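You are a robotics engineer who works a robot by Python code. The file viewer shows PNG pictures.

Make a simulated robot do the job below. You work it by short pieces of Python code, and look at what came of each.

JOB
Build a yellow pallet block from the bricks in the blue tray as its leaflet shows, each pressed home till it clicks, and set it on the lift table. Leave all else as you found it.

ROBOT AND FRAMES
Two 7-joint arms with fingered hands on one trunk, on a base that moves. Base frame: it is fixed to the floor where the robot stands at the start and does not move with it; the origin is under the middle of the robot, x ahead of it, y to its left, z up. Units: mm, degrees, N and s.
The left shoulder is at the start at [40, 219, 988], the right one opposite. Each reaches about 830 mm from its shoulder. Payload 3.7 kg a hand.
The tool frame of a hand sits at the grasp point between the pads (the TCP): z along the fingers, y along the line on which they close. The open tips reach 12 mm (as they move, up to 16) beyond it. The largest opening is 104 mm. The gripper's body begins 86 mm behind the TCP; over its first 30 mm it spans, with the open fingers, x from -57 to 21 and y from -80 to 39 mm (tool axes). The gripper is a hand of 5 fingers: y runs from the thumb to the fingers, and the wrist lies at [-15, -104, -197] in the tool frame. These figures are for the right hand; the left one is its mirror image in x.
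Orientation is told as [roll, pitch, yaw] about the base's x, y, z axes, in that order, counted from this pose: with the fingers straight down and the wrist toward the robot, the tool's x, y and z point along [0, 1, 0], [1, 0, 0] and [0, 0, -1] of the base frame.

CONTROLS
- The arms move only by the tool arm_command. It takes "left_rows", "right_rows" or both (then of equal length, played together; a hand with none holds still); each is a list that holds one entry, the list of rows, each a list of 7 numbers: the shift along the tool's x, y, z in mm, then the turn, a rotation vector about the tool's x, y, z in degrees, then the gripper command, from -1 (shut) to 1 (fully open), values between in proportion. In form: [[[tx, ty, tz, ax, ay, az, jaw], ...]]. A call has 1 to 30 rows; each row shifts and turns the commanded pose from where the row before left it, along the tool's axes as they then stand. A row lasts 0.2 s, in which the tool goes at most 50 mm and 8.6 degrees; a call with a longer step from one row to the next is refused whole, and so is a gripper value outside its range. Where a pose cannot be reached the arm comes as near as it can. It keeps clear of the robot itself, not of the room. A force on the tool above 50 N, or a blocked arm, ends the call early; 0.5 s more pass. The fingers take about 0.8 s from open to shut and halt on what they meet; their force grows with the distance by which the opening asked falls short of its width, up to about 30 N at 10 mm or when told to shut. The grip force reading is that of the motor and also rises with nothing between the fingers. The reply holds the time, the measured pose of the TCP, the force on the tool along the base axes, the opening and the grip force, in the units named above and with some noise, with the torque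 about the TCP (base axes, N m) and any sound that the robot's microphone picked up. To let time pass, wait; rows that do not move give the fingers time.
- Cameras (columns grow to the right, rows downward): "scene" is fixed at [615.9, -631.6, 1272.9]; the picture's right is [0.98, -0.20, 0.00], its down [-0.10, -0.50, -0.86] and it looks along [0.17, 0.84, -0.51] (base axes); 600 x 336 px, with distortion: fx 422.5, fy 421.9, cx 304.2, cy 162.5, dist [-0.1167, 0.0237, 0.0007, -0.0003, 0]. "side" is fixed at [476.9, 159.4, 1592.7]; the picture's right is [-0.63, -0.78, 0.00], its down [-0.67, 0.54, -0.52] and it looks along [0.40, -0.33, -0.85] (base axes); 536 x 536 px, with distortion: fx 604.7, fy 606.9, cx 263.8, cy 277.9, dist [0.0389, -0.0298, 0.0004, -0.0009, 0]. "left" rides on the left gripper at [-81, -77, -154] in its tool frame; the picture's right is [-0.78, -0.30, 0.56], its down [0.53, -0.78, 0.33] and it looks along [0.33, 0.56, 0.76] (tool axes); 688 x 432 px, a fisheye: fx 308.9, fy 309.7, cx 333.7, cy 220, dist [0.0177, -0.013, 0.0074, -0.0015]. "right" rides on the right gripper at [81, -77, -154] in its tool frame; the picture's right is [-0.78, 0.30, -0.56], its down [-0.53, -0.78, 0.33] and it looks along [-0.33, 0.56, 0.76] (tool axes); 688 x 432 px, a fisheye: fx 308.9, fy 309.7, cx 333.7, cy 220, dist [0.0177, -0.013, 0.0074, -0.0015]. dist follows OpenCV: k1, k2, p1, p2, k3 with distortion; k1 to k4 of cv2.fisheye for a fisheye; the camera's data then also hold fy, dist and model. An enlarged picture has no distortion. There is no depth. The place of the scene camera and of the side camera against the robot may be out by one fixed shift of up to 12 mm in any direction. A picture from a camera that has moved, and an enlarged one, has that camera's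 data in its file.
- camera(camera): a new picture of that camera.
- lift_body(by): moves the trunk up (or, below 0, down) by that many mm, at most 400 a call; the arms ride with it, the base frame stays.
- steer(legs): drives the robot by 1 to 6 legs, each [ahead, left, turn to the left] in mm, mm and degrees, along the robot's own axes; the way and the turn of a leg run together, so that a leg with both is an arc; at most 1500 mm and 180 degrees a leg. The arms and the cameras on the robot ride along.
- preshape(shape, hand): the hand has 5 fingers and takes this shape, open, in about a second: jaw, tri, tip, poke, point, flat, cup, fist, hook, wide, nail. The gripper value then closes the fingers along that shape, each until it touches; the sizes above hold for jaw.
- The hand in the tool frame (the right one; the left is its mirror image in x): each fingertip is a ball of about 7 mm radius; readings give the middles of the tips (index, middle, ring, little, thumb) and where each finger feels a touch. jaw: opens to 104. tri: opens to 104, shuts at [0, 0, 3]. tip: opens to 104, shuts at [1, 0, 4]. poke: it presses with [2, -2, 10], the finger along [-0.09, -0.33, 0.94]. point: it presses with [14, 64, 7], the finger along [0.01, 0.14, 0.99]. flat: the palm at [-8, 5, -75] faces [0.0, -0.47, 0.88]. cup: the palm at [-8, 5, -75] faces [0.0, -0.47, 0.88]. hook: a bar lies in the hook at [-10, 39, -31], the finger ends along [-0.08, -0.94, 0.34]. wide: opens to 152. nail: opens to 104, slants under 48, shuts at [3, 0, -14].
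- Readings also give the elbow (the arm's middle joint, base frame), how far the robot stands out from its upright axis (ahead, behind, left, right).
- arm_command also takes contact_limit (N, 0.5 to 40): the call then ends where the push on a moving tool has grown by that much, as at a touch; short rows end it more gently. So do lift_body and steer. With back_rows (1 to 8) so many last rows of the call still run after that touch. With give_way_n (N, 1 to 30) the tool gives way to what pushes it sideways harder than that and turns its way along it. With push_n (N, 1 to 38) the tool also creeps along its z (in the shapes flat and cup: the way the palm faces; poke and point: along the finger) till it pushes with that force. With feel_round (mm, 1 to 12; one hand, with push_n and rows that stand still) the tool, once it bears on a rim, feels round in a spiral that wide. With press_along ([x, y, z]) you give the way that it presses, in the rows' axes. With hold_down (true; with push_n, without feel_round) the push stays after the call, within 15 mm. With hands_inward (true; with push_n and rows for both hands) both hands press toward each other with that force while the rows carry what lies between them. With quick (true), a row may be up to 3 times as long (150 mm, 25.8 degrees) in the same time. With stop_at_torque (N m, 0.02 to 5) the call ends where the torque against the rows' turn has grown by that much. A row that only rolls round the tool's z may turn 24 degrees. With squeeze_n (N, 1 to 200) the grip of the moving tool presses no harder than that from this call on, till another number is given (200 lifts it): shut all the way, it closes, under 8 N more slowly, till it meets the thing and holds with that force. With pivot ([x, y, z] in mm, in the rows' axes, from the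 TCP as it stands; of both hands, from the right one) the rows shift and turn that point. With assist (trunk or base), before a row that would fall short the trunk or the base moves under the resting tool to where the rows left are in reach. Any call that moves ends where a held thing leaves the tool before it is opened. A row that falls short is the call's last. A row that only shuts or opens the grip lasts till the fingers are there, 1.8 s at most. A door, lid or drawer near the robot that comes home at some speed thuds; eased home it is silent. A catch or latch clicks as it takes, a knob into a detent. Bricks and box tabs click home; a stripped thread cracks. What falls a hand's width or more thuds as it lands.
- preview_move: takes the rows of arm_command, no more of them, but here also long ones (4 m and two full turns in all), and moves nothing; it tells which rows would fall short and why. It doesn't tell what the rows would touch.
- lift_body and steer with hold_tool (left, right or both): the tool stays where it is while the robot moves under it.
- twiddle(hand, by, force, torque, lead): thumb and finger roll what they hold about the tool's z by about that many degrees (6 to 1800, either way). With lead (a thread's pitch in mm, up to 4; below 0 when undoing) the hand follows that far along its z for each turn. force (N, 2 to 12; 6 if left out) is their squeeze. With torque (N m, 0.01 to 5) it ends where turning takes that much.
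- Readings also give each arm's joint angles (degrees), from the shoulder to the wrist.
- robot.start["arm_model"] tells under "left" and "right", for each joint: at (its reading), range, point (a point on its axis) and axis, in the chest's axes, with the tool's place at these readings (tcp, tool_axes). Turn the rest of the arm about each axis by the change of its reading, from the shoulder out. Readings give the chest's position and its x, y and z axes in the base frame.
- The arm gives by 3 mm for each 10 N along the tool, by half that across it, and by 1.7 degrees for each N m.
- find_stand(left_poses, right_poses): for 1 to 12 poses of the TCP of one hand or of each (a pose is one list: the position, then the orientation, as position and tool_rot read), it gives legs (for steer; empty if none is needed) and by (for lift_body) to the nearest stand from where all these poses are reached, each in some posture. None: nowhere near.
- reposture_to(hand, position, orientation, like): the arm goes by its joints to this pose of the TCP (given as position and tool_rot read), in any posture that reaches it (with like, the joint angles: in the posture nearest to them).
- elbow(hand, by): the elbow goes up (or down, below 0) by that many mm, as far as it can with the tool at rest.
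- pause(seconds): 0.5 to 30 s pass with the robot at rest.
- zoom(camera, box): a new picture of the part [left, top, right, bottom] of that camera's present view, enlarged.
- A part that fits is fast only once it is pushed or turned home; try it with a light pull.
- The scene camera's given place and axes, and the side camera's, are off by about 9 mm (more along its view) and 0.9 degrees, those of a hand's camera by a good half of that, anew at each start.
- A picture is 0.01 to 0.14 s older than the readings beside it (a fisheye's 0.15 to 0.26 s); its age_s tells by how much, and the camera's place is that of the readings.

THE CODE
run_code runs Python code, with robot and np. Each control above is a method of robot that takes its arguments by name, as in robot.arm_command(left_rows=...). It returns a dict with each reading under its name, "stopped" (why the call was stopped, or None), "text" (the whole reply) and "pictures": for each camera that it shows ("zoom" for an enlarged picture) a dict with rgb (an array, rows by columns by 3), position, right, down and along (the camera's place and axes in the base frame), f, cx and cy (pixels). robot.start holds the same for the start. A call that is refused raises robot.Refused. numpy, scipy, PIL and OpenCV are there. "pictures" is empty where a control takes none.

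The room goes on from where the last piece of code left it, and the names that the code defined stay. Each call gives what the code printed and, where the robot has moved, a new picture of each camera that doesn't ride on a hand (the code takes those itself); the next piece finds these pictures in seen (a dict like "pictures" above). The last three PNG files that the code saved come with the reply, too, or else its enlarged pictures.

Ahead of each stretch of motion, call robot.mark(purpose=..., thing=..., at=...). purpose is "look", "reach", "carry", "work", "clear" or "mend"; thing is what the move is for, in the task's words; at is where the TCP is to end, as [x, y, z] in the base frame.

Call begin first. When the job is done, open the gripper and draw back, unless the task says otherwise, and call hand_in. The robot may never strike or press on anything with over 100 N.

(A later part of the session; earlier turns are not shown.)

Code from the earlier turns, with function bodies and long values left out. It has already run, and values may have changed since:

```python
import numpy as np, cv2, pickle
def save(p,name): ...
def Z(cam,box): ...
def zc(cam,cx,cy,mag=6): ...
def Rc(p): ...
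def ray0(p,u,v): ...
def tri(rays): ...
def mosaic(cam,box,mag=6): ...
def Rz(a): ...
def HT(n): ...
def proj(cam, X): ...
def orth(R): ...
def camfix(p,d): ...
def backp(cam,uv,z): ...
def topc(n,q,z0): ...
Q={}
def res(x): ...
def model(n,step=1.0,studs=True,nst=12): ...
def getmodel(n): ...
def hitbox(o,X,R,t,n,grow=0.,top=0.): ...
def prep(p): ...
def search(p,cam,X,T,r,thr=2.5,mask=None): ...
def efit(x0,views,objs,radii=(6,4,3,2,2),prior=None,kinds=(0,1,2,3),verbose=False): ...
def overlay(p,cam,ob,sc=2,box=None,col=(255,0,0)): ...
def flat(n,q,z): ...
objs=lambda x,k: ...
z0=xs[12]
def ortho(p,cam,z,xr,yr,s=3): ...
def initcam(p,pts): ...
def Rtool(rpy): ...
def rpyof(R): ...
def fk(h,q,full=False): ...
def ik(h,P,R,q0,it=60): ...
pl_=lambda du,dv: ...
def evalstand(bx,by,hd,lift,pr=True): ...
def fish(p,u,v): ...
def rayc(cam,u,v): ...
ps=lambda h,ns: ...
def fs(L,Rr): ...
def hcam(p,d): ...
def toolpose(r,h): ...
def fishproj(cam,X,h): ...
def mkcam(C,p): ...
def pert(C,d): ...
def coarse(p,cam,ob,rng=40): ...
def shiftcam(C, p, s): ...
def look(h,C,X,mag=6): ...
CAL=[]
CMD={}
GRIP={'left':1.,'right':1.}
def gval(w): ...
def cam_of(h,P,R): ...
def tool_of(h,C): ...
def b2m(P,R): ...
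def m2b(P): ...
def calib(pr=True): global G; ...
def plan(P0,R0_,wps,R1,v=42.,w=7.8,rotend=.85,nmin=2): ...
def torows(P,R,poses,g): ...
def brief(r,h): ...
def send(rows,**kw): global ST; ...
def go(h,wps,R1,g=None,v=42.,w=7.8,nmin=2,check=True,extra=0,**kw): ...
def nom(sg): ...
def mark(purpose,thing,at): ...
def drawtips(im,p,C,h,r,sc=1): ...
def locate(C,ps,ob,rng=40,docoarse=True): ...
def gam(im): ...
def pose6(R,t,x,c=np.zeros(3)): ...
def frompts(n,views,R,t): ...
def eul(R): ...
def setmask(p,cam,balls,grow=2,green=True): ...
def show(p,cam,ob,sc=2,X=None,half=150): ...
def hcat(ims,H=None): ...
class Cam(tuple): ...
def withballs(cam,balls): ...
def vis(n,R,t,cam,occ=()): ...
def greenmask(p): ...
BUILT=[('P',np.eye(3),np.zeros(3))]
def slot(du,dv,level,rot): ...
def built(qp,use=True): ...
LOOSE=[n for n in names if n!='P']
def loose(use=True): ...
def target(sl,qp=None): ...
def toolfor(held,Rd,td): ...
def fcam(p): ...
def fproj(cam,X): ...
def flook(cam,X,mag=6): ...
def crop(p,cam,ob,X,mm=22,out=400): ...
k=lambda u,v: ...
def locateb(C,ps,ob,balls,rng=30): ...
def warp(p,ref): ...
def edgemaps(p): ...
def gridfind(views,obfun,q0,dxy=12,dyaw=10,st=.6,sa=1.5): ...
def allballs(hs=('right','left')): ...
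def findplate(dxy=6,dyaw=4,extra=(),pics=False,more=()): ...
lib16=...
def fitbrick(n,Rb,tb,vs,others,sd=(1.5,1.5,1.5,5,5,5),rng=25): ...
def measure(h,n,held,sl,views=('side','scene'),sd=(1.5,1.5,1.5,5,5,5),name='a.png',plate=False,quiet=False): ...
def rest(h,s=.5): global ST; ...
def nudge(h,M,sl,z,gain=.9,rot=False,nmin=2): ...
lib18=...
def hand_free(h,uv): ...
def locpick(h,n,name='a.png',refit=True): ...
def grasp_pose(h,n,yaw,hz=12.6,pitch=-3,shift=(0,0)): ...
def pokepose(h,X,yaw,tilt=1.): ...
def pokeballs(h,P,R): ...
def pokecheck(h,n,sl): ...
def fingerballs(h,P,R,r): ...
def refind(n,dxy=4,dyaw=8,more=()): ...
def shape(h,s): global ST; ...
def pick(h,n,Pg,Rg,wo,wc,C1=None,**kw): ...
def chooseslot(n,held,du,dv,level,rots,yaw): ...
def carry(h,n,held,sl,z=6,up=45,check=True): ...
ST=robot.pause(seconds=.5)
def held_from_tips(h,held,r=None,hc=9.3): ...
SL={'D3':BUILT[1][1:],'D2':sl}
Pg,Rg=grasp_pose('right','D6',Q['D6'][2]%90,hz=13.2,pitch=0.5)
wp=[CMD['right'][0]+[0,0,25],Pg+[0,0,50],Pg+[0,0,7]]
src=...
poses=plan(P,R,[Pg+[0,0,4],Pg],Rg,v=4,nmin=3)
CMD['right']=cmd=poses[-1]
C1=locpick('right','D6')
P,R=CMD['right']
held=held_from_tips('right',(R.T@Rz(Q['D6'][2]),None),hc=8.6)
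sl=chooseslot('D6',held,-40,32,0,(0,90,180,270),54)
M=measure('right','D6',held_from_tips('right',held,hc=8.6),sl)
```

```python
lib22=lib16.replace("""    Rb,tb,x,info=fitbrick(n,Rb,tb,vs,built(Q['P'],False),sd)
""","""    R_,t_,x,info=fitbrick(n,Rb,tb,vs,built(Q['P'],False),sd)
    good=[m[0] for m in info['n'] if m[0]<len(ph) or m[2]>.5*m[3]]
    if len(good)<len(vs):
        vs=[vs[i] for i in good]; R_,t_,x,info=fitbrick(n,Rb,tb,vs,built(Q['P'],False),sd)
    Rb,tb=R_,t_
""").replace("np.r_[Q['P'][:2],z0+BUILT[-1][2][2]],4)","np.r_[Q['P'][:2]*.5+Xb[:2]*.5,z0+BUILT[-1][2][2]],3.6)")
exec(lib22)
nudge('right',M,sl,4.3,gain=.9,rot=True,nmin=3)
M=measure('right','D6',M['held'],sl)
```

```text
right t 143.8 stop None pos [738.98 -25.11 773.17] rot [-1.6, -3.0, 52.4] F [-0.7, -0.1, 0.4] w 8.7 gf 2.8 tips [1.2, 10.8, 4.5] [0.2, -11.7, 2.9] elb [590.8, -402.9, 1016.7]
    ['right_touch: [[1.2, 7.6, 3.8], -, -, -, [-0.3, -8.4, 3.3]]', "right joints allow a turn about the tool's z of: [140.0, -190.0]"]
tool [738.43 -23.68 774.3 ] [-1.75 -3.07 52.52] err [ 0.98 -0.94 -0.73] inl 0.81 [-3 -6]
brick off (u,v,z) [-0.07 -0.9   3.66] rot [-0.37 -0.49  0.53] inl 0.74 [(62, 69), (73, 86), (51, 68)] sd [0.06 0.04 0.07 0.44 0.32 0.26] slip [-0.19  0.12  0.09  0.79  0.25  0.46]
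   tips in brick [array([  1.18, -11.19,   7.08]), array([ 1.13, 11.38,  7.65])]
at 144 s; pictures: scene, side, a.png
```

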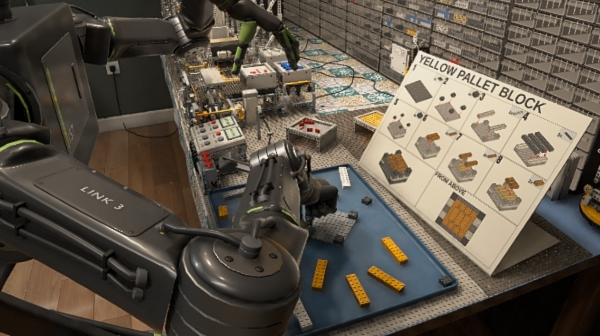

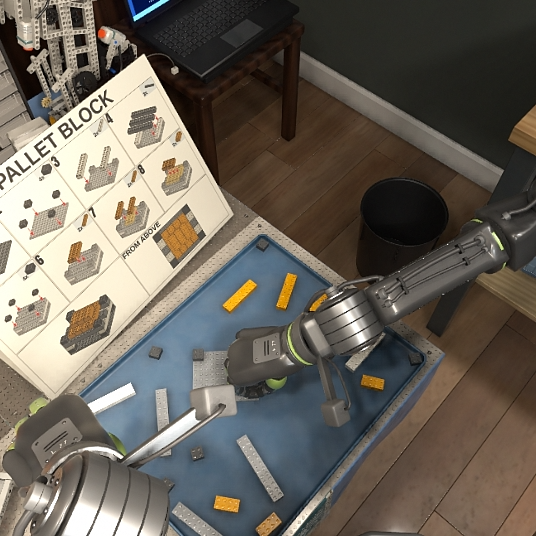

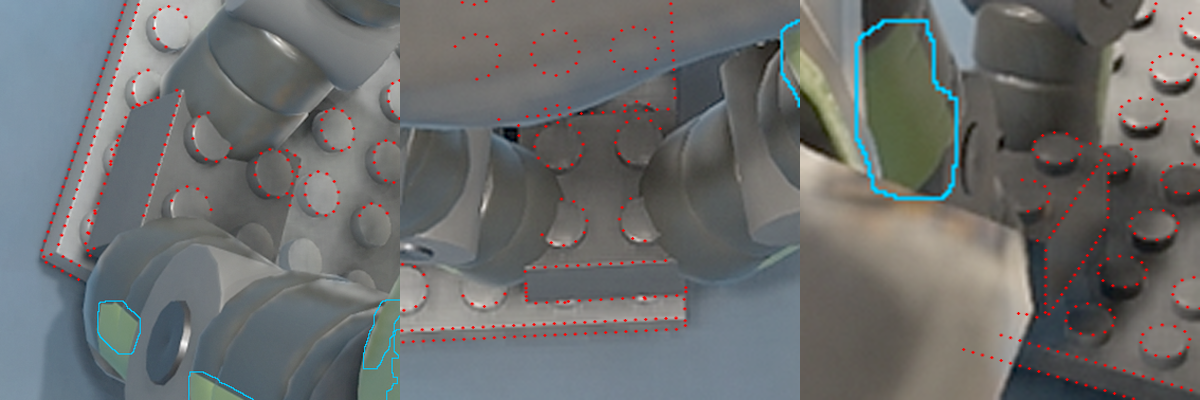

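```python
nudge('right',M,sl,3.9,gain=.85)
M=measure('right','D6',M['held'],sl)
```

```text
right t 144.8 stop None pos [736.98 -24.01 773.27] rot [-1.7, -3.0, 52.5] F [0.0, 0.3, -0.5] w 8.7 gf 2.5 tips [1.2, 10.8, 4.5] [0.2, -11.7, 2.9] elb [590.8, -402.9, 1016.7]
    ['right_touch: [[1.9, 8.7, 3.8], -, -, -, [-0.3, -8.0, 2.7]]', "right joints allow a turn about the tool's z of: [140.0, -190.0]"]
tool [736.84 -23.84 774.48] [-1.71 -3.   52.52] err [-1.   -0.66 -0.07] inl 0.82 [ 3 -3]
brick off (u,v,z) [-0.99  0.06  3.5 ] rot [-0.24 -0.32  0.46] inl 0.82 [(53, 64), (71, 81), (56, 68)] sd [0.06 0.04 0.07 0.44 0.33 0.26] slip [ 0.27  0.   -0.33 -0.17 -0.14 -0.07]
   tips in brick [array([  1.41, -11.03,   7.43]), array([ 1.33, 11.55,  7.97])]
at 145 s; pictures: scene, side, a.png
```

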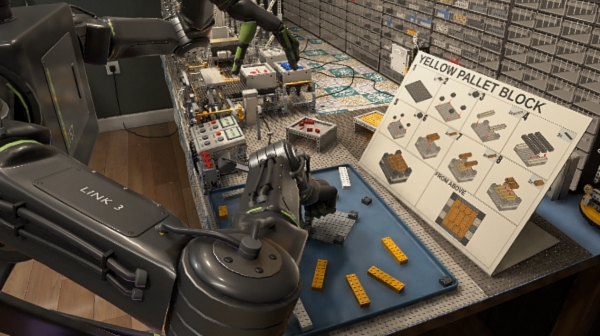

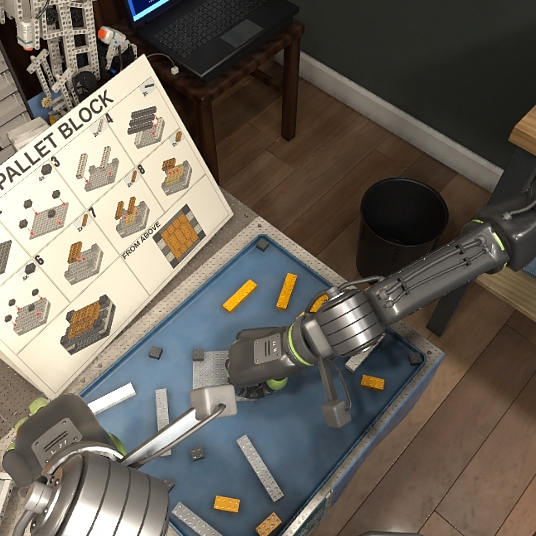

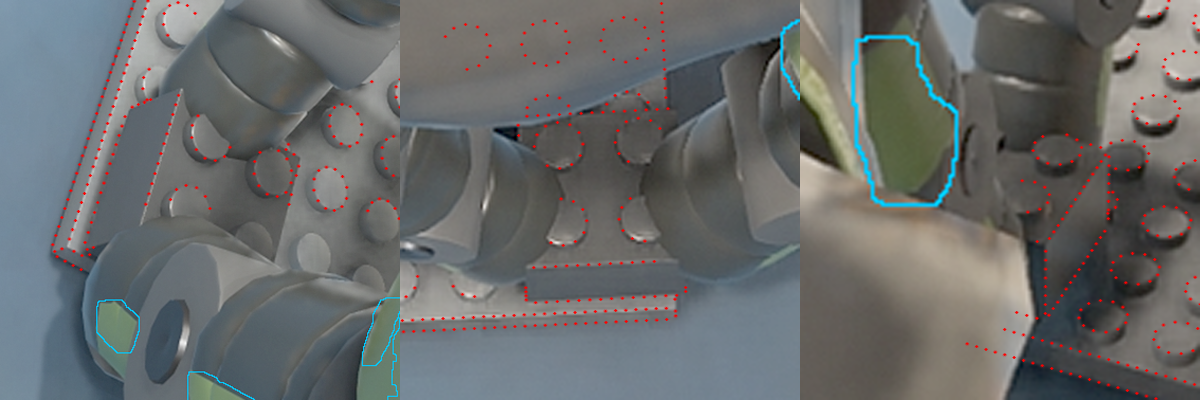

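```python
nudge('right',M,sl,3.5,gain=.8)
M=measure('right','D6',M['held'],sl)
```

```text
right t 145.9 stop None pos [736.18 -21.71 773.77] rot [-1.7, -3.0, 52.5] F [-0.7, -0.4, 0.7] w 8.7 gf 1.9 tips [1.2, 10.8, 4.5] [0.2, -11.7, 2.9] elb [589.8, -403.0, 1016.2]
    ['right_touch: [[1.4, 8.0, 4.2], -, -, -, [0.1, -8.3, 2.1]]', "right joints allow a turn about the tool's z of: [140.0, -190.0]"]
tool [736.61 -22.21 774.71] [-1.95 -2.85 52.31] err [-0.73  1.01  0.24] inl 0.75 [2 4]
brick off (u,v,z) [0.3  0.95 3.45] rot [0.11 0.06 0.13] inl 0.8 [(55, 63), (75, 81), (55, 67)] sd [0.06 0.04 0.07 0.42 0.34 0.27] slip [ 0.24  0.01 -0.3  -0.24  0.   -0.11]
   tips in brick [array([  1.61, -10.87,   7.76]), array([ 1.49, 11.71,  8.23])]
at 146 s; pictures: scene, side, a.png
```

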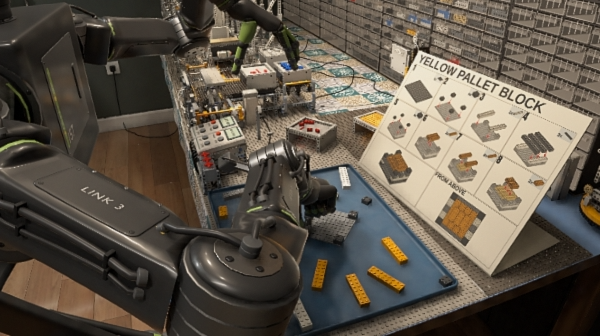

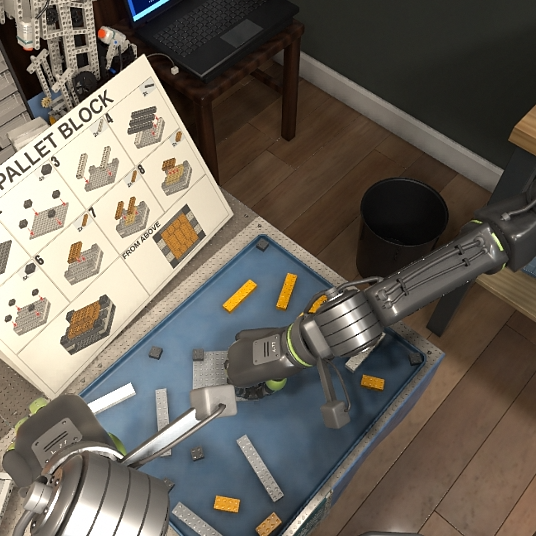

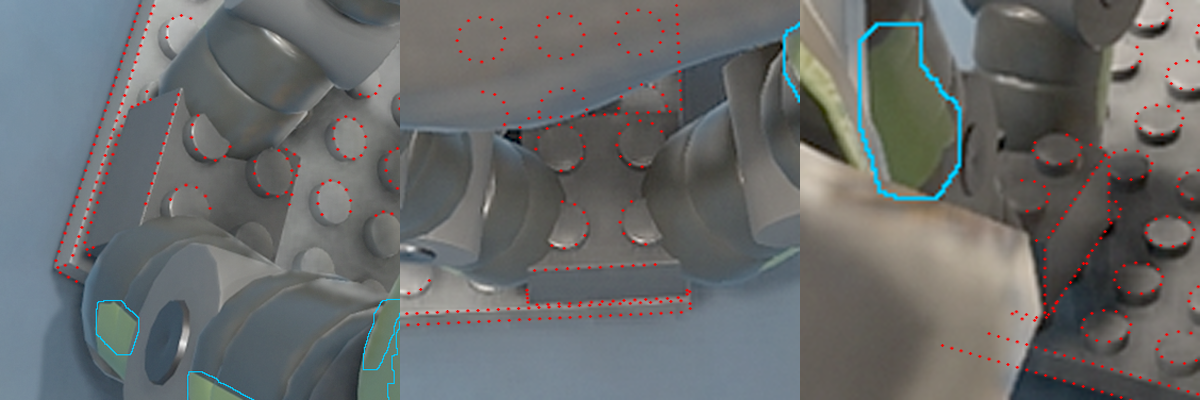

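```python
lib23=r'''
def release(h,M,wo,up=13,dz=0,mid=None):
    P,R=CMD[h]=(M['P'],M['R']); CAL.append((h,*toolpose(ST,h),M['C'],1.))
    poses=[(P,R),(P,R),(P+[0,0,up*.3],R),(P+[0,0,up*.8],R),(P+[0,0,up],R)]
    r=send({h:torows(P,R,poses,[gval(wo if mid is None else mid)]+[gval(wo)]*4)}); CMD[h]=poses[-1]; rest(h)
def seated(h,n,sl,z=1.5,**kw):
    Rd,td=target(sl); P,R=CMD[h]; return measure(h,n,(R.T@Rd,(td+[0,0,z]-P)@R),sl,sd=(2.5,2.5,2.5,4,4,5),**kw)
'''
exec(lib23)
mark('clear','dark grey 2x2 brick',M['P']+[0,0,13])
release('right',M,22,mid=15)
M=seated('right','D6',sl,plate=(2,2))
```

```text
right t 148.4 stop None pos [735.67 -22.5  787.07] rot [-1.7, -3.0, 52.4] F [-0.1, 0.3, -0.3] w 22.2 gf 0.1 tips [0.4, 17.9, 3.8] [0.5, -18.2, 3.3] elb [593.5, -405.1, 1020.5]
    ["right joints allow a turn about the tool's z of: [140.0, -190.0]"]
plate [787.38  -9.59  54.22] moved [-0.05  0.06 -0.05] inl 0.77 2349
tool [737.08 -22.15 787.94] [-1.67 -2.96 52.4 ] err [0.47 0.06 0.23] inl 0.75 [-2  1]
brick off (u,v,z) [0.12 1.49 1.75] rot [ 0.96  0.14 12.06] inl 0.82 [(108, 118), (122, 134), (62, 95)] sd [0.05 0.03 0.07 0.32 0.25 0.2 ] slip [-1.6   1.    0.04 -1.14  0.18 11.9 ]
   tips in brick [array([ -4.2 , -17.48,  24.07]), array([ 4.57, 17.49, 22.13])]
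at 149 s; pictures: scene, side, a.png
```

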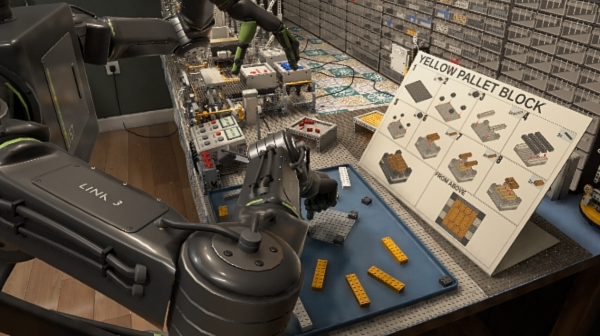

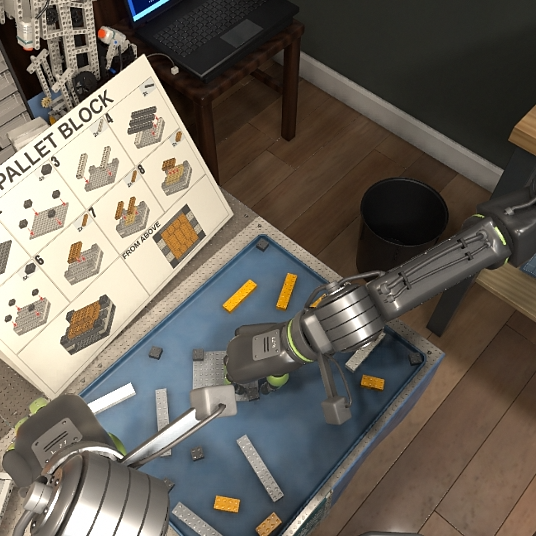

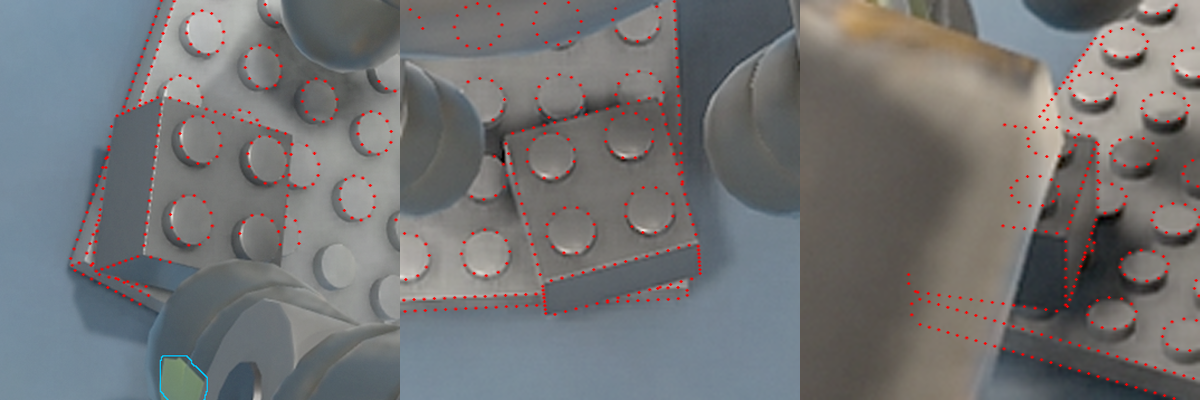

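```python
lib24=r'''
def twofinger(h,M,sl,w,yaw0,hc=13.5,load=2.2,pitch=-4,over=1.15):
    """both tips on the brick's top edges; slide and turn it to its place"""
    P,R=CMD[h]=(M['P'],M['R']); Rd,td=target(sl); c=M['tb']; dy=M['rot'][2]
    Rt=Rz(yaw0+dy)@Rtool([0,pitch,0]); Pc=c+[0,0,hc]-Rt@[0.3*(1 if h=='right' else -1),0,3.9]
    poses=plan(P,R,[Pc+[0,0,4.5]],Rt,v=5,w=6,nmin=3); poses+=[(Pc+[0,0,z],Rt) for z in (2.5,.5,-load*.6,-load)]
    r=send({h:torows(P,R,poses,gval(w))},squeeze_n=6); CMD[h]=poses[-1]
def slideto(h,c,dxy,dy,n=4,g=None,wig=0):
    P,R=CMD[h]; poses=[(c+Rz(dy*s)@(P-c)+np.r_[dxy[:2],0]*s,Rz(dy*s)@R) for s in np.arange(1,n+1)/n]
    r=send({h:torows(P,R,poses,GRIP[h])}); CMD[h]=poses[-1]; rest(h); brief(ST,h)
'''
exec(lib24)
mark('work','dark grey 2x2 brick',M['P']-[0,0,9])
twofinger('right',M,sl,5,Q['P'][2])
rest('right'); brief(ST,'right'); cmd=CMD['right']; CMD['right']=(cmd[0]+[0,0,2],cmd[1]); P,R=CMD['right']
M=measure('right','D6',(R.T@M['Rb'],(M['tb']-P)@R),sl); CMD['right']=cmd
```

```text
right t 151.0 stop None pos [739.28 -22.4  778.97] rot [-0.3, -4.1, 66.1] F [0.6, -1.1, 7.6] w 6.2 gf 1.4 tips [2.1, 7.2, 3.2] [-0.1, -7.5, 2.4] elb [590.6, -410.3, 1036.1]
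    ["right joints allow a turn about the tool's z of: [160.0, -170.0]"]
right t 151.7 stop None pos [738.98 -22.2  779.37] rot [-0.3, -4.1, 66.1] F [1.1, -0.6, 9.1] w 4.6 gf 1.4 tips [0.7, 6.3, 3.1] [-0.1, -7.5, 2.4] elb [590.6, -410.3, 1036.1]
    ['left_mean force: [0.05, -0.08, 0.48]', 'right_mean force: [0.01, 0.31, 5.8]']
tool [738.31 -22.87 777.92] [-0.94 -4.01 65.67] err [ 1.25 -0.13 -0.56] inl 0.64 [-7 -5]
brick off (u,v,z) [0.23 0.28 0.29] rot [-0.    2.07 15.42] inl 0.83 [(51, 51), (42, 48)] sd [0.1  0.06 0.18 0.45 0.49 0.27] slip [-0.59 -0.43 -0.91  0.51 -1.29  4.07]
   tips in brick [array([-0.67, -6.78, 15.42]), array([-0.49,  7.06, 15.17])]
at 153 s; pictures: scene, side, a.png
```

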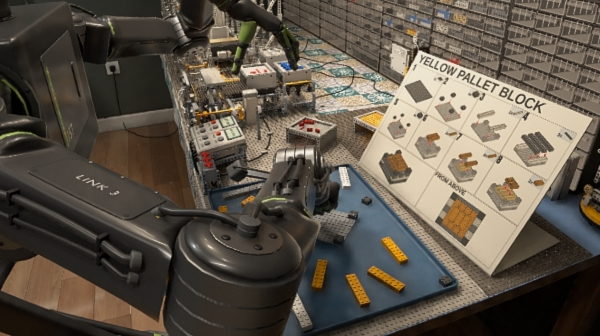

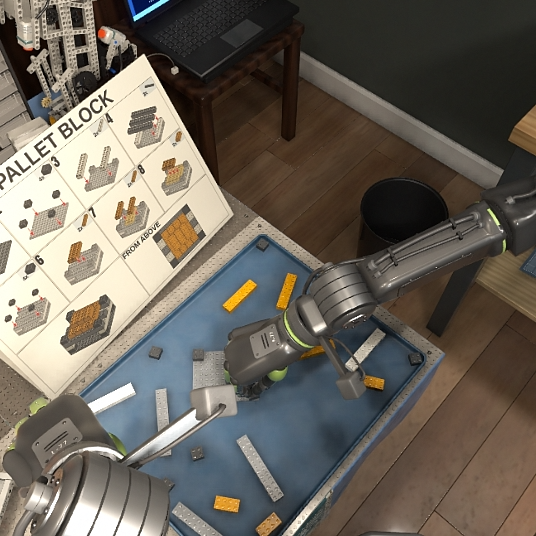

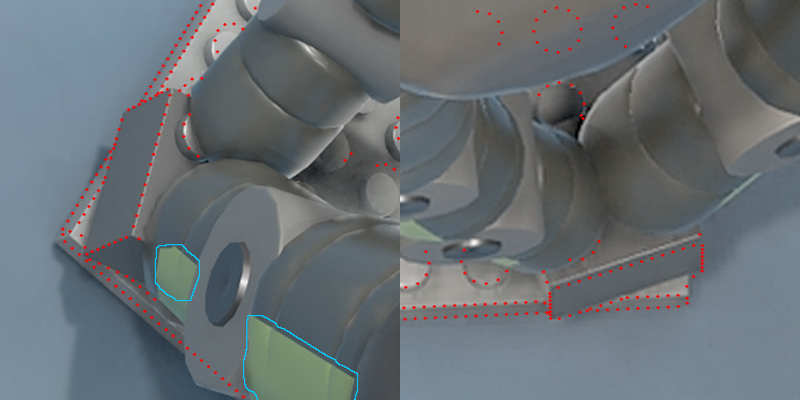

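```python
P,R=CMD['right']; Rd,td=target(sl); Rp=Rz(Q['P'][2]); c=td+Rp@[.15,1.4,0]
poses=[(P+[0,0,1.5],R)]+[(c+Rz(-15*s)@(P+[0,0,1.5]-c)+Rp@[-.15*s,-1.4*s,0],Rz(-15*s)@R) for s in (.2,.4,.6,.8,.92,1)]
r=send({'right':torows(P,R,poses,GRIP['right'])}); cmd=poses[-1]; rest('right'); brief(ST,'right')
CMD['right']=(cmd[0]+[0,0,2],cmd[1])
M=seated('right','D6',sl,plate=(2,2)); CMD['right']=cmd
```

```text
right t 156.0 stop None pos [737.08 -24.3  778.87] rot [0.1, -4.0, 51.2] F [0.7, -0.5, 2.6] w 5.9 gf 2.9 tips [1.6, 7.8, 4.3] [-0.2, -9.4, 2.0] elb [584.1, -404.7, 1014.2]
    ["right joints allow a turn about the tool's z of: [140.0, -190.0]", 'heard: click']
right t 156.7 stop None pos [738.68 -23.2  778.87] rot [0.3, -4.1, 51.4] F [-0.6, 1.0, 3.4] w 1.0 gf 1.6 tips [1.6, 5.0, 2.2] [0.0, -5.0, 2.4] elb [585.1, -408.4, 1016.5]
    ['left_mean force: [-0.11, -0.02, -0.14]', 'right_mean force: [-0.3, 0.28, 3.93]', 'right_touch: [[-3.3, 5.5, 9.3], -, -, -, [0.2, -6.3, 7.6]]']
plate [786.81  -9.96  54.69] moved [-0.57 -0.37  0.46] inl 0.78 2222
tool [737.69 -23.35 780.13] [ 0.11 -4.1  51.24] err [-0.32  0.33  0.16] inl 0.77 [0 1]
brick off (u,v,z) [-0.04 -0.12  0.02] rot [-0.38  0.83 -0.12] inl 0.86 [(50, 53), (28, 31), (61, 76)] sd [0.07 0.04 0.08 0.38 0.44 0.24] slip [-0.13 -1.23 -1.64 -0.32 -0.92  0.38]
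   tips in brick [array([ 1.49, -6.08, 18.73]), array([ 0.49,  3.96, 17.86])]
at 157 s; pictures: scene, side, a.png
```

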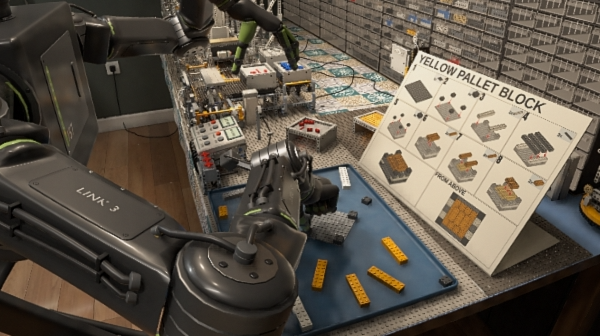

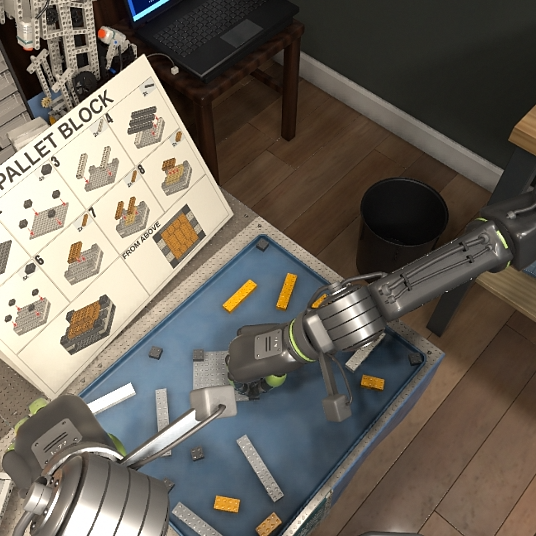

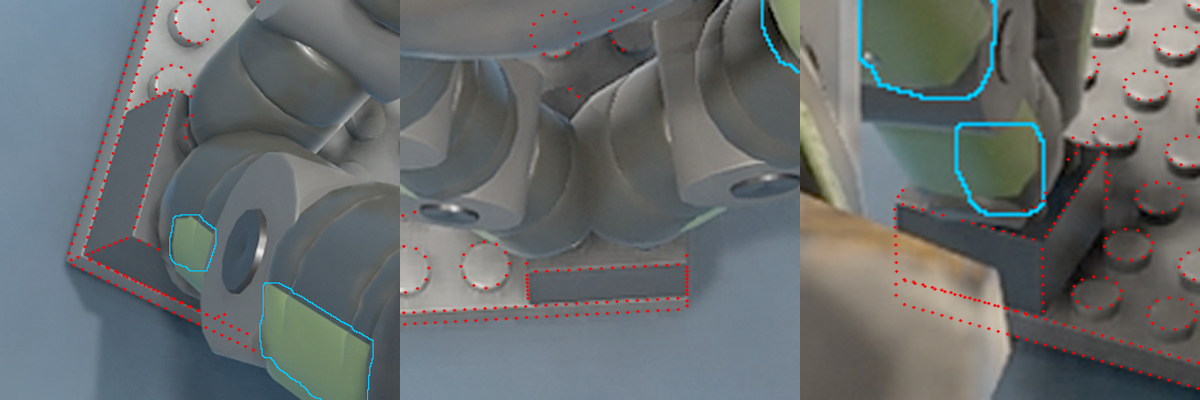

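```python
BUILT.append(('D6',*sl)); SL['D6']=sl
P,R=CMD['right']; Rd,td=target(SL['D2'])
Rt=Rz(Q['P'][2])@Rtool([0,-4,0]); Pc=td+[0,0,1.45+13.5]-Rt@[0.3,0,3.9]
mark('work','dark grey 2x2 brick',Pc)
r=go('right',[P+[0,0,22],P*.8+Pc*.2+[0,0,24],Pc+[0,0,22],Pc+[0,0,8]],Rt,v=25); rest('right'); brief(ST,'right')
d2=[b for b in BUILT if b[0]=='D2'][0]; BUILT.remove(d2)
M=seated('right','D2',SL['D2'],plate=(2,2))
```

```text
right t 157.8 stop stopped in row 3 (right hand): the held thing left the tool; the commanded pose is now the measured one pos [748.57 -22.09 791.47] rot [-0.1, -3.8, 51.5] F [1.0, 0.4, 0.2] w 4.2 gf 0.1 tips [0.8, 9.8, 4.9] [-0.6, -10.4, 2.7] elb [592.8, -404.9, 1026.3]
    ["right joints allow a turn about the tool's z of: [140.0, -190.0]", 'stopped in row 3 (right hand): the held thing left the tool; the commanded pose is now the measured one']
right t 158.3 stop None pos [748.87 -21.69 791.27] rot [0.0, -3.9, 51.8] F [-0.6, 0.6, 0.4] w 4.8 gf 0.1 tips [0.8, 9.8, 4.9] [-0.6, -10.4, 2.7] elb [587.9, -403.4, 1027.1]
    ['left_mean force: [0.06, 0.13, -0.27]', 'right_mean force: [-0.06, -0.06, -0.07]']
plate [786.82  -9.94  54.76] moved [0.01 0.02 0.07] inl 0.79 2033
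tool [748.86 -21.61 790.41] [-0.02 -3.89 51.61] err [ 0.29  0.48 -1.06] inl 0.78 [2 2]
brick off (u,v,z) [ 0.02 -0.06  1.17] rot [-2.02 -0.3   0.08] inl 0.88 [(3, 27), (120, 131), (118, 134)] sd [0.05 0.06 0.07 0.47 0.46 0.34] slip [-0.27 -0.74  0.72  1.68 -0.96  0.08]
   tips in brick [array([56.78, 60.3 , 27.34]), array([56.53, 80.61, 28.88])]
at 158 s; pictures: scene, side, a.png
```

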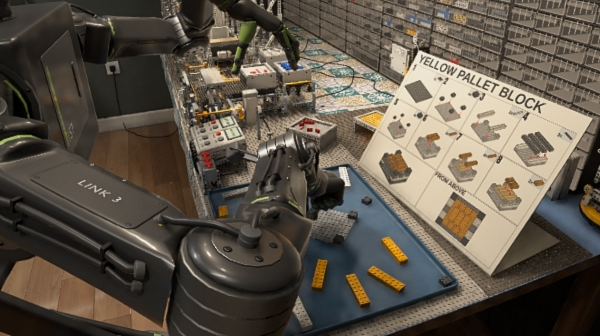

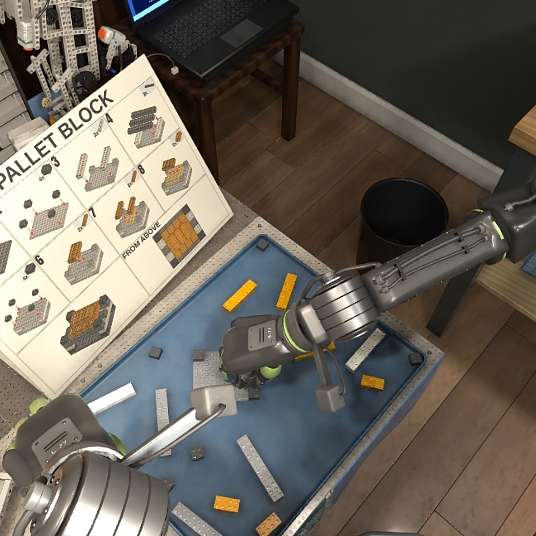

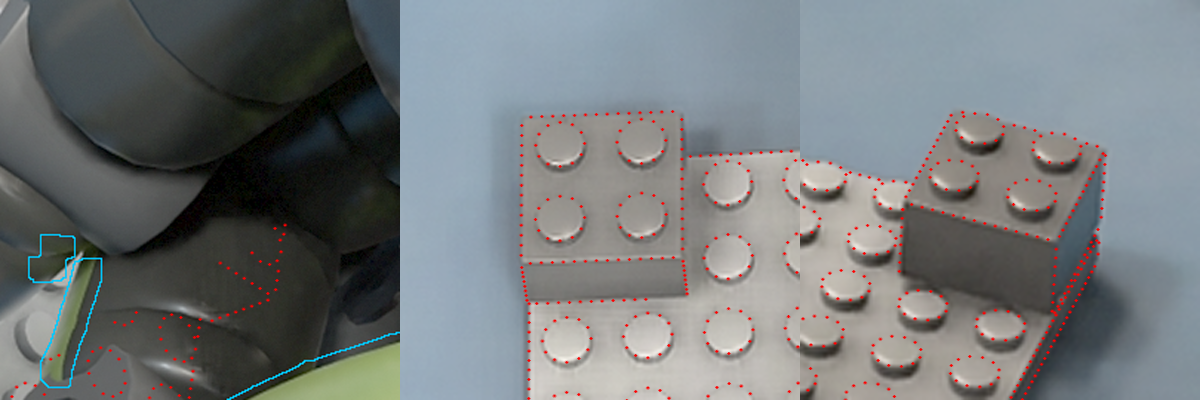

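```python
CMD['right']=(M['P'],M['R']); CAL.append(('right',*toolpose(ST,'right'),M['C'],1.))
Rd,td=target(SL['D2']); Rt=Rz(Q['P'][2])@Rtool([0,-4,0]); Pc=td+[0,0,1.2+15]-Rt@[0.5,0,3.9]
r=go('right',[Pc+[0,0,14],Pc+[0,0,7]],Rt,v=25); rest('right')
M=seated('right','D2',SL['D2'],z=1.2)
```

```text
right t 159.9 stop None pos [836.55   3.48 786.41] rot [0.1, -4.0, 54.4] F [0.2, -0.1, -0.5] w 4.8 gf 0.0 tips [0.8, 9.8, 4.9] [-0.6, -10.4, 2.7] elb [617.7, -351.9, 1031.2]
    ["right joints allow a turn about the tool's z of: [160.0, -80.0]"]
tool [836.13   3.77 787.15] [ 0.02 -4.14 54.51] err [-0.16  0.02  0.53] inl 0.55 [0 2]
brick off (u,v,z) [-0.13 -0.08  1.27] rot [-1.47 -0.42 -0.42] inl 0.85 [(87, 89), (77, 86), (77, 81)] sd [0.05 0.03 0.08 0.28 0.27 0.19] slip [ 0.08 -0.34 -0.46  1.31 -0.44 -0.18]
   tips in brick [array([  0.72, -10.48,  21.9 ]), array([-0.74,  9.8 , 23.17])]
at 160 s; pictures: scene, side, a.png
```

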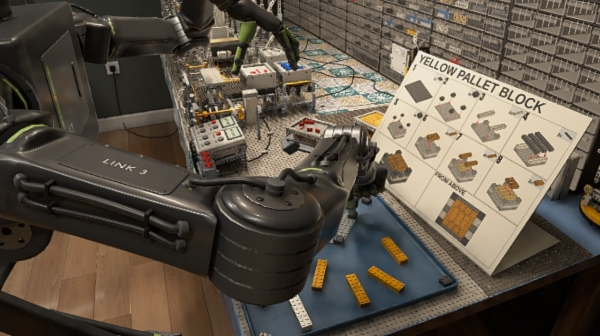

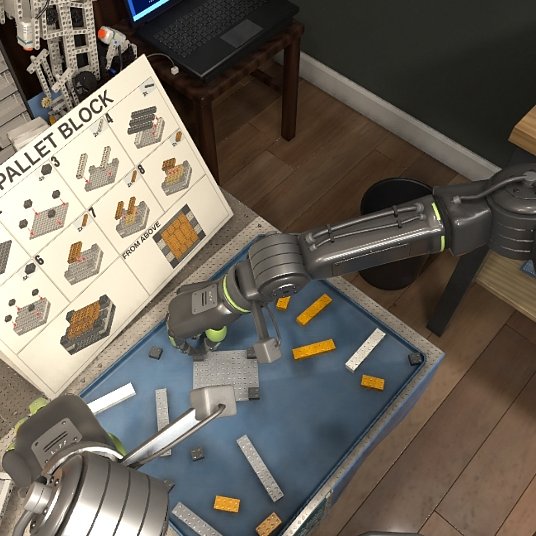

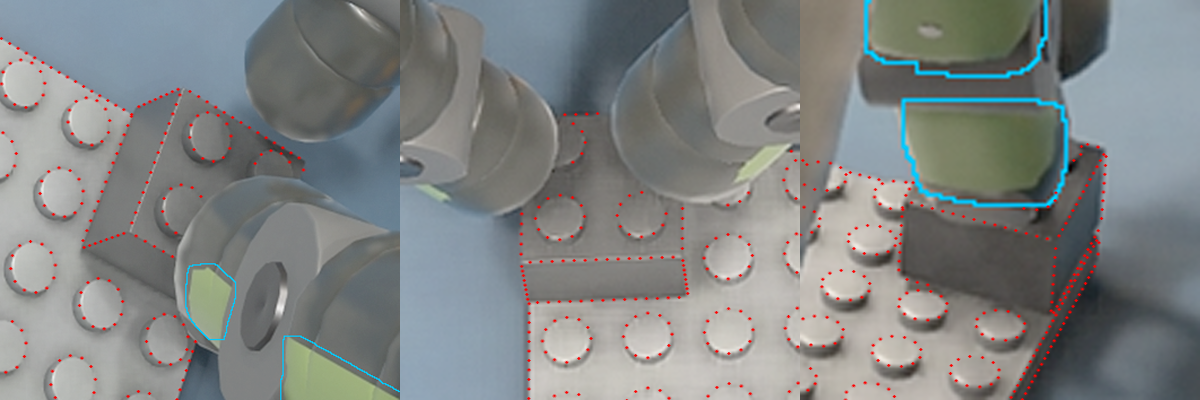

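```python
P,R=CMD['right']=(M['P'],M['R']); CAL.append(('right',*toolpose(ST,'right'),M['C'],1.))
poses=[(P-[0,0,z],R) for z in (3,6,8,10,11.5,13)]
r=send({'right':torows(P,R,poses,GRIP['right'])},squeeze_n=3); CMD['right']=poses[-1]
```

```text
right t 162.0 stop None pos [837.16   3.78 773.11] rot [0.2, -3.9, 54.9] F [1.0, 0.2, 1.3] w 4.9 gf 0.1 tips [0.5, 11.0, 4.6] [-1.6, -11.8, 3.2] elb [619.4, -350.9, 1024.2]
    ['right_touch: [[1.7, 8.1, 5.0], -, -, -, [-1.2, -8.5, 5.2]]', "right joints allow a turn about the tool's z of: [160.0, -80.0]"]
at 162 s; pictures: scene, side
```

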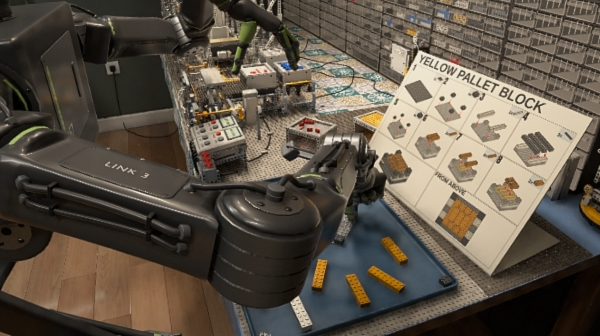

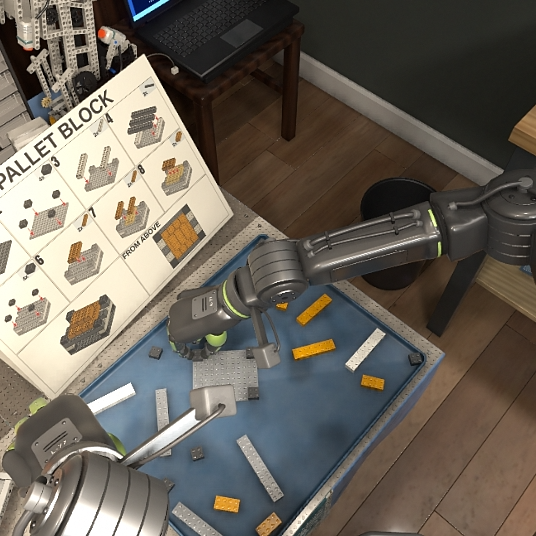

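```python
P,R=CMD['right']
mark('clear','dark grey 2x2 brick',P+[0,0,22])
poses=[(P+[0,0,z],R) for z in (.8,1.5,6,14,22)]
r=send({'right':torows(P,R,poses,[gval(14),gval(22),gval(22),gval(22),gval(22)])}); CMD['right']=poses[-1]; rest('right')
M=seated('right','D2',SL['D2'],z=1.0,plate=(3,3))
BUILT.append(('D2',SL['D2'][0],SL['D2'][1]+[0,0,M['off'][2]])); CMD['right']=(M['P'],M['R'])
vs=refind('D1')
def ortho2(p,cam,z,c,r=24,s=12):
    return ortho(p,cam,z,(c[0]-r,c[0]+r),(c[1]-r,c[1]+r),s)
v5=flook('side',np.r_[Q['D5'][:2],z0])
save(hcat([ortho2(vs[0][0],vs[0][1],z0+9,Q['D1']),ortho2(vs[1][0],vs[1][1],z0+9,Q['D1']),ortho2(v5,fcam(v5),z0+9,Q['D5'])]),'b.png')
```

```text
right t 163.9 stop None pos [834.95   3.29 795.31] rot [0.0, -4.0, 54.9] F [0.5, 1.2, -0.2] w 22.4 gf 0.0 tips [1.0, 17.6, 3.9] [0.1, -19.1, 3.6] elb [619.8, -354.5, 1034.5]
    ["right joints allow a turn about the tool's z of: [160.0, -90.0]"]
plate [786.69 -10.49  54.84] moved [-0.13 -0.55  0.09] inl 0.76 2194
tool [834.87   3.01 795.35] [ 0.03 -4.1  54.99] err [-1.26 -0.76 -0.79] inl 0.52 [ 6 -7]
brick off (u,v,z) [-0.13  0.04  1.68] rot [2.65 3.35 0.01] inl 0.79 [(120, 123), (144, 152), (87, 91)] sd [0.05 0.03 0.07 0.27 0.25 0.16] slip [ 0.92  0.56  1.46 -4.07 -1.26 -0.46]
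   tips in brick [array([ -0.45, -15.27,  32.28]), array([-1.3 , 21.21, 28.21])]
D1 [ 934.79 -196.49 -163.49] moved [-0.12  0.08 -0.22] 0.87 147
at 164 s; pictures: scene, side, a.png, b.png
```

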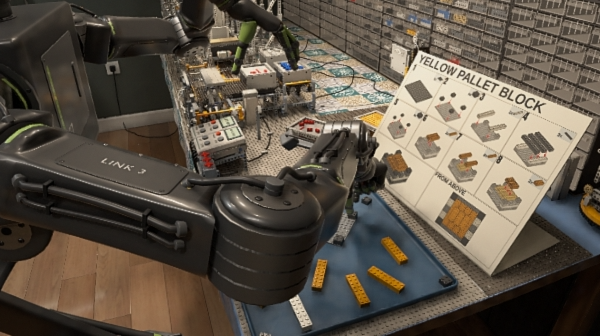

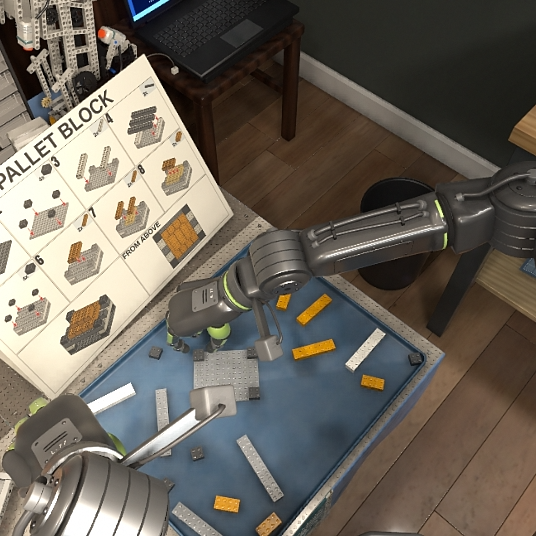

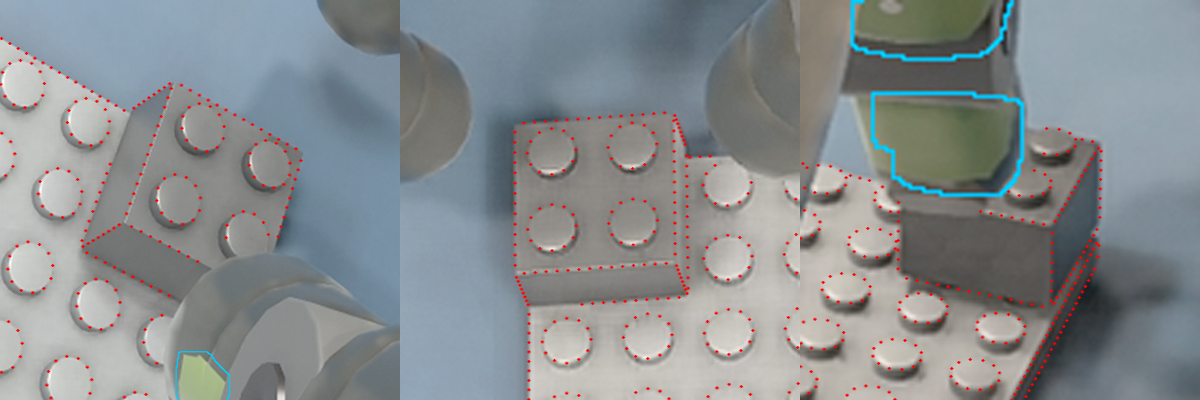

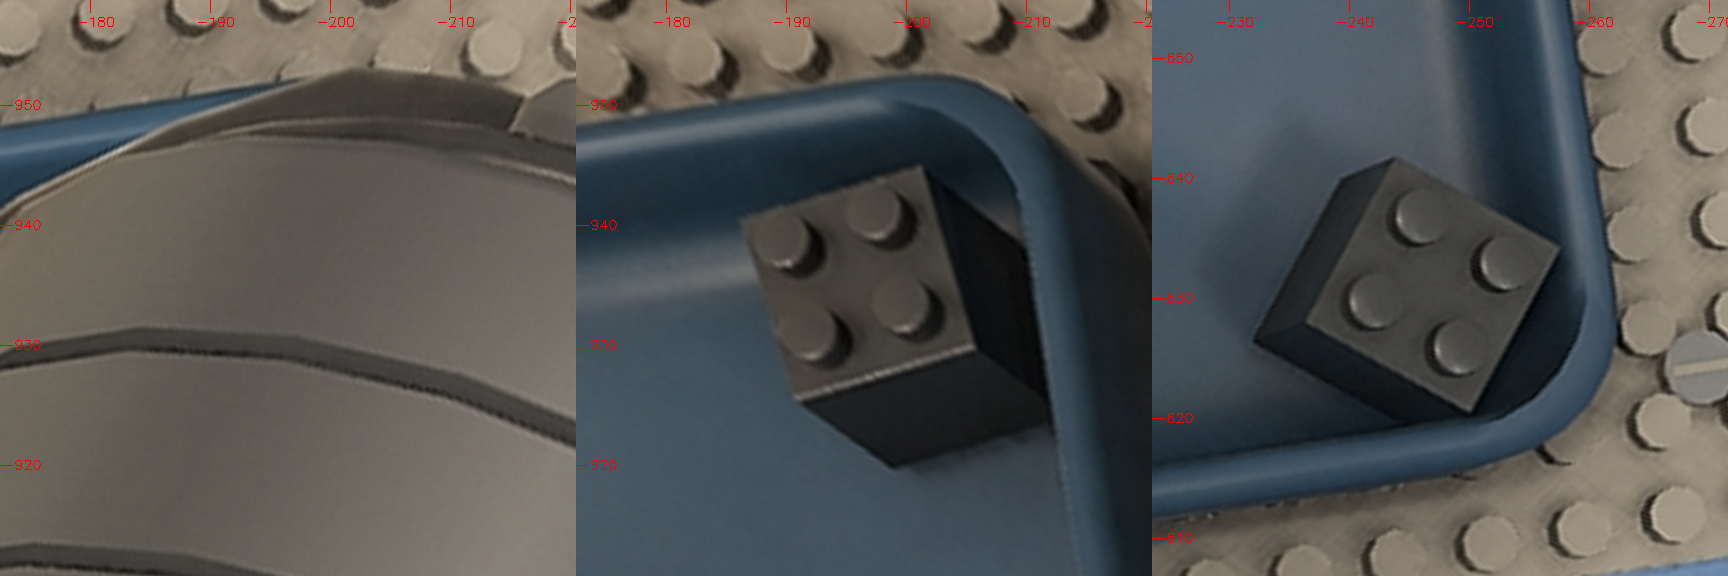

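```python
yw=Q['D1'][2]%90; e=Rz(yw)[:,0]; Rg=Rtool([0,0,yw])
Xi=np.r_[Q['D1'][:2],z0+15.3]+e*8.4; Pr=Xi-Rg@[.5,18.8,4.0]
mark('reach','dark grey 2x2 brick in the tray corner',Pr)
r=go('right',[CMD['right'][0]+[0,0,10],Pr+[0,0,40],Pr+[0,0,8]],Rg,gval(24)); rest('right'); brief(ST,'right')
C1=locpick('right','D1')
ph=look('right',C1,np.r_[Q['D1'][:2],z0+10]); save(drawtips(gam(ph['rgb']),ph,C1,'right',ST)[100:588,100:588],'b.png')
```

```text
right t 167.2 stop None pos [ 925.42 -199.94  785.17] rot [-0.1, 0.2, 16.1] F [0.6, 0.3, -0.6] w 24.1 gf 0.1 tips [-0.2, 18.5, 4.6] [-0.9, -19.9, 3.4] elb [587.3, -419.8, 1041.2]
    ["right joints allow a turn about the tool's z of: [110.0, -70.0]"]
right t 167.7 stop None pos [ 926.32 -199.14  787.07] rot [-0.1, 0.1, 16.1] F [0.4, 0.5, 0.0] w 24.1 gf 0.1 tips [-0.2, 18.5, 4.6] [-0.9, -19.9, 3.4] elb [587.3, -419.8, 1041.2]
    ['left_mean force: [0.12, -0.38, -0.05]', 'right_mean force: [-0.51, -0.02, -0.03]']
tool [ 926.41 -199.    787.04] [ 0.22  0.24 16.52] err [1.45 0.92 3.41] inl 0.89 ['Y8b', 'Y8a'] [-16  21] reading-vision [-0.09 -0.14  0.03]
at 168 s; pictures: scene, side, a.png, b.png
```

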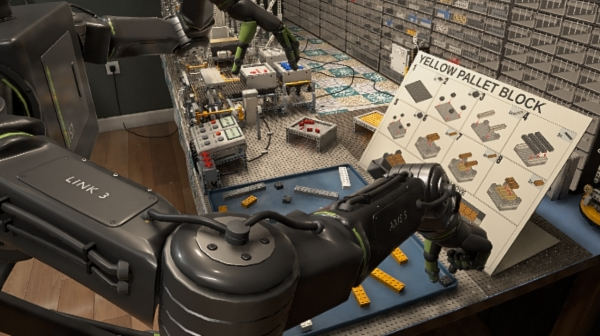

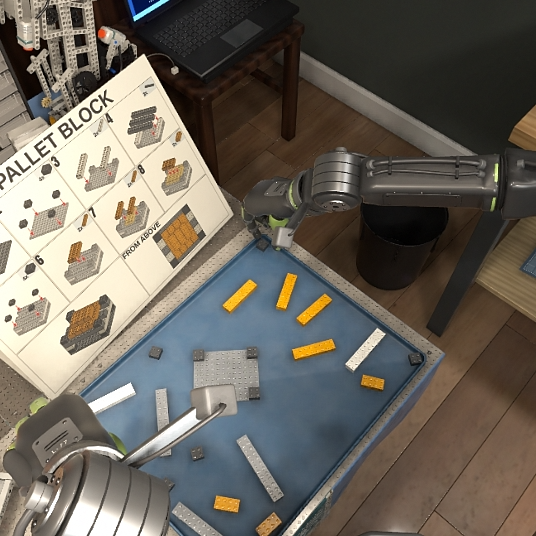

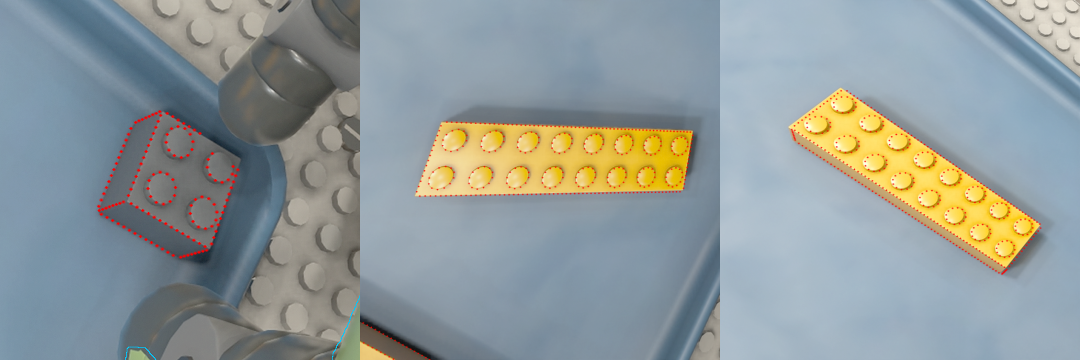

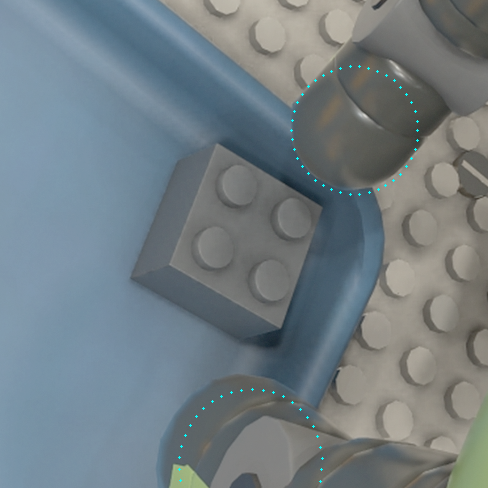

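```python
CAL.append(('right',*toolpose(ST,'right'),C1,1.))
mark('work','dark grey 2x2 brick in the tray corner',Pr-e*17)
r=go('right',[Pr+[0,0,5],Pr+[0,0,.3]],Rg,v=4,nmin=3,contact_limit=3.5); rest('right'); brief(ST,'right'); cmd=CMD['right']
C1=locpick('right','D1'); act=CMD['right']; CMD['right']=cmd
print((act[0]+act[1]@np.array(ST['right_fingertips'][0])-np.r_[Q['D1'][:2],z0])@Rz(yw))
ph=look('right',C1,np.r_[Q['D1'][:2],z0+10]); q=flook('scene',np.r_[Q['D1'][:2],z0+8]); save(hcat([gam(ph['rgb'])[144:544,144:544],cv2.resize(gam(q['rgb'])[66:266,200:400],(400,400),interpolation=cv2.INTER_CUBIC)]),'a.png')
```

```text
right t 169.1 stop None pos [ 924.03 -199.45  774.77] rot [-0.3, -0.2, 16.0] F [-0.6, -0.5, 1.9] w 24.8 gf 0.0 tips [-0.2, 18.5, 4.6] [-0.9, -19.9, 3.4] elb [588.8, -415.2, 1036.3]
    ["right joints allow a turn about the tool's z of: [110.0, -70.0]"]
right t 169.6 stop None pos [ 924.03 -199.35  774.67] rot [-0.2, -0.1, 16.0] F [0.8, -0.4, 0.3] w 24.6 gf 0.1 tips [-0.2, 18.5, 4.6] [-0.9, -19.9, 3.4] elb [588.8, -415.2, 1036.3]
    ['left_mean force: [0.12, -0.22, 0.23]', 'right_mean force: [-0.44, -0.6, 0.72]']
tool [ 924.1  -199.76  775.07] [-0.3  -0.14 16.15] err [-0.86  0.16 -0.86] inl 0.99 ['Y8b', 'Y8a'] [-6  5] reading-vision [-0.08  0.41 -0.4 ]
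[ 7.33 -0.44 14.18]
at 170 s; pictures: scene, side, a.png
```

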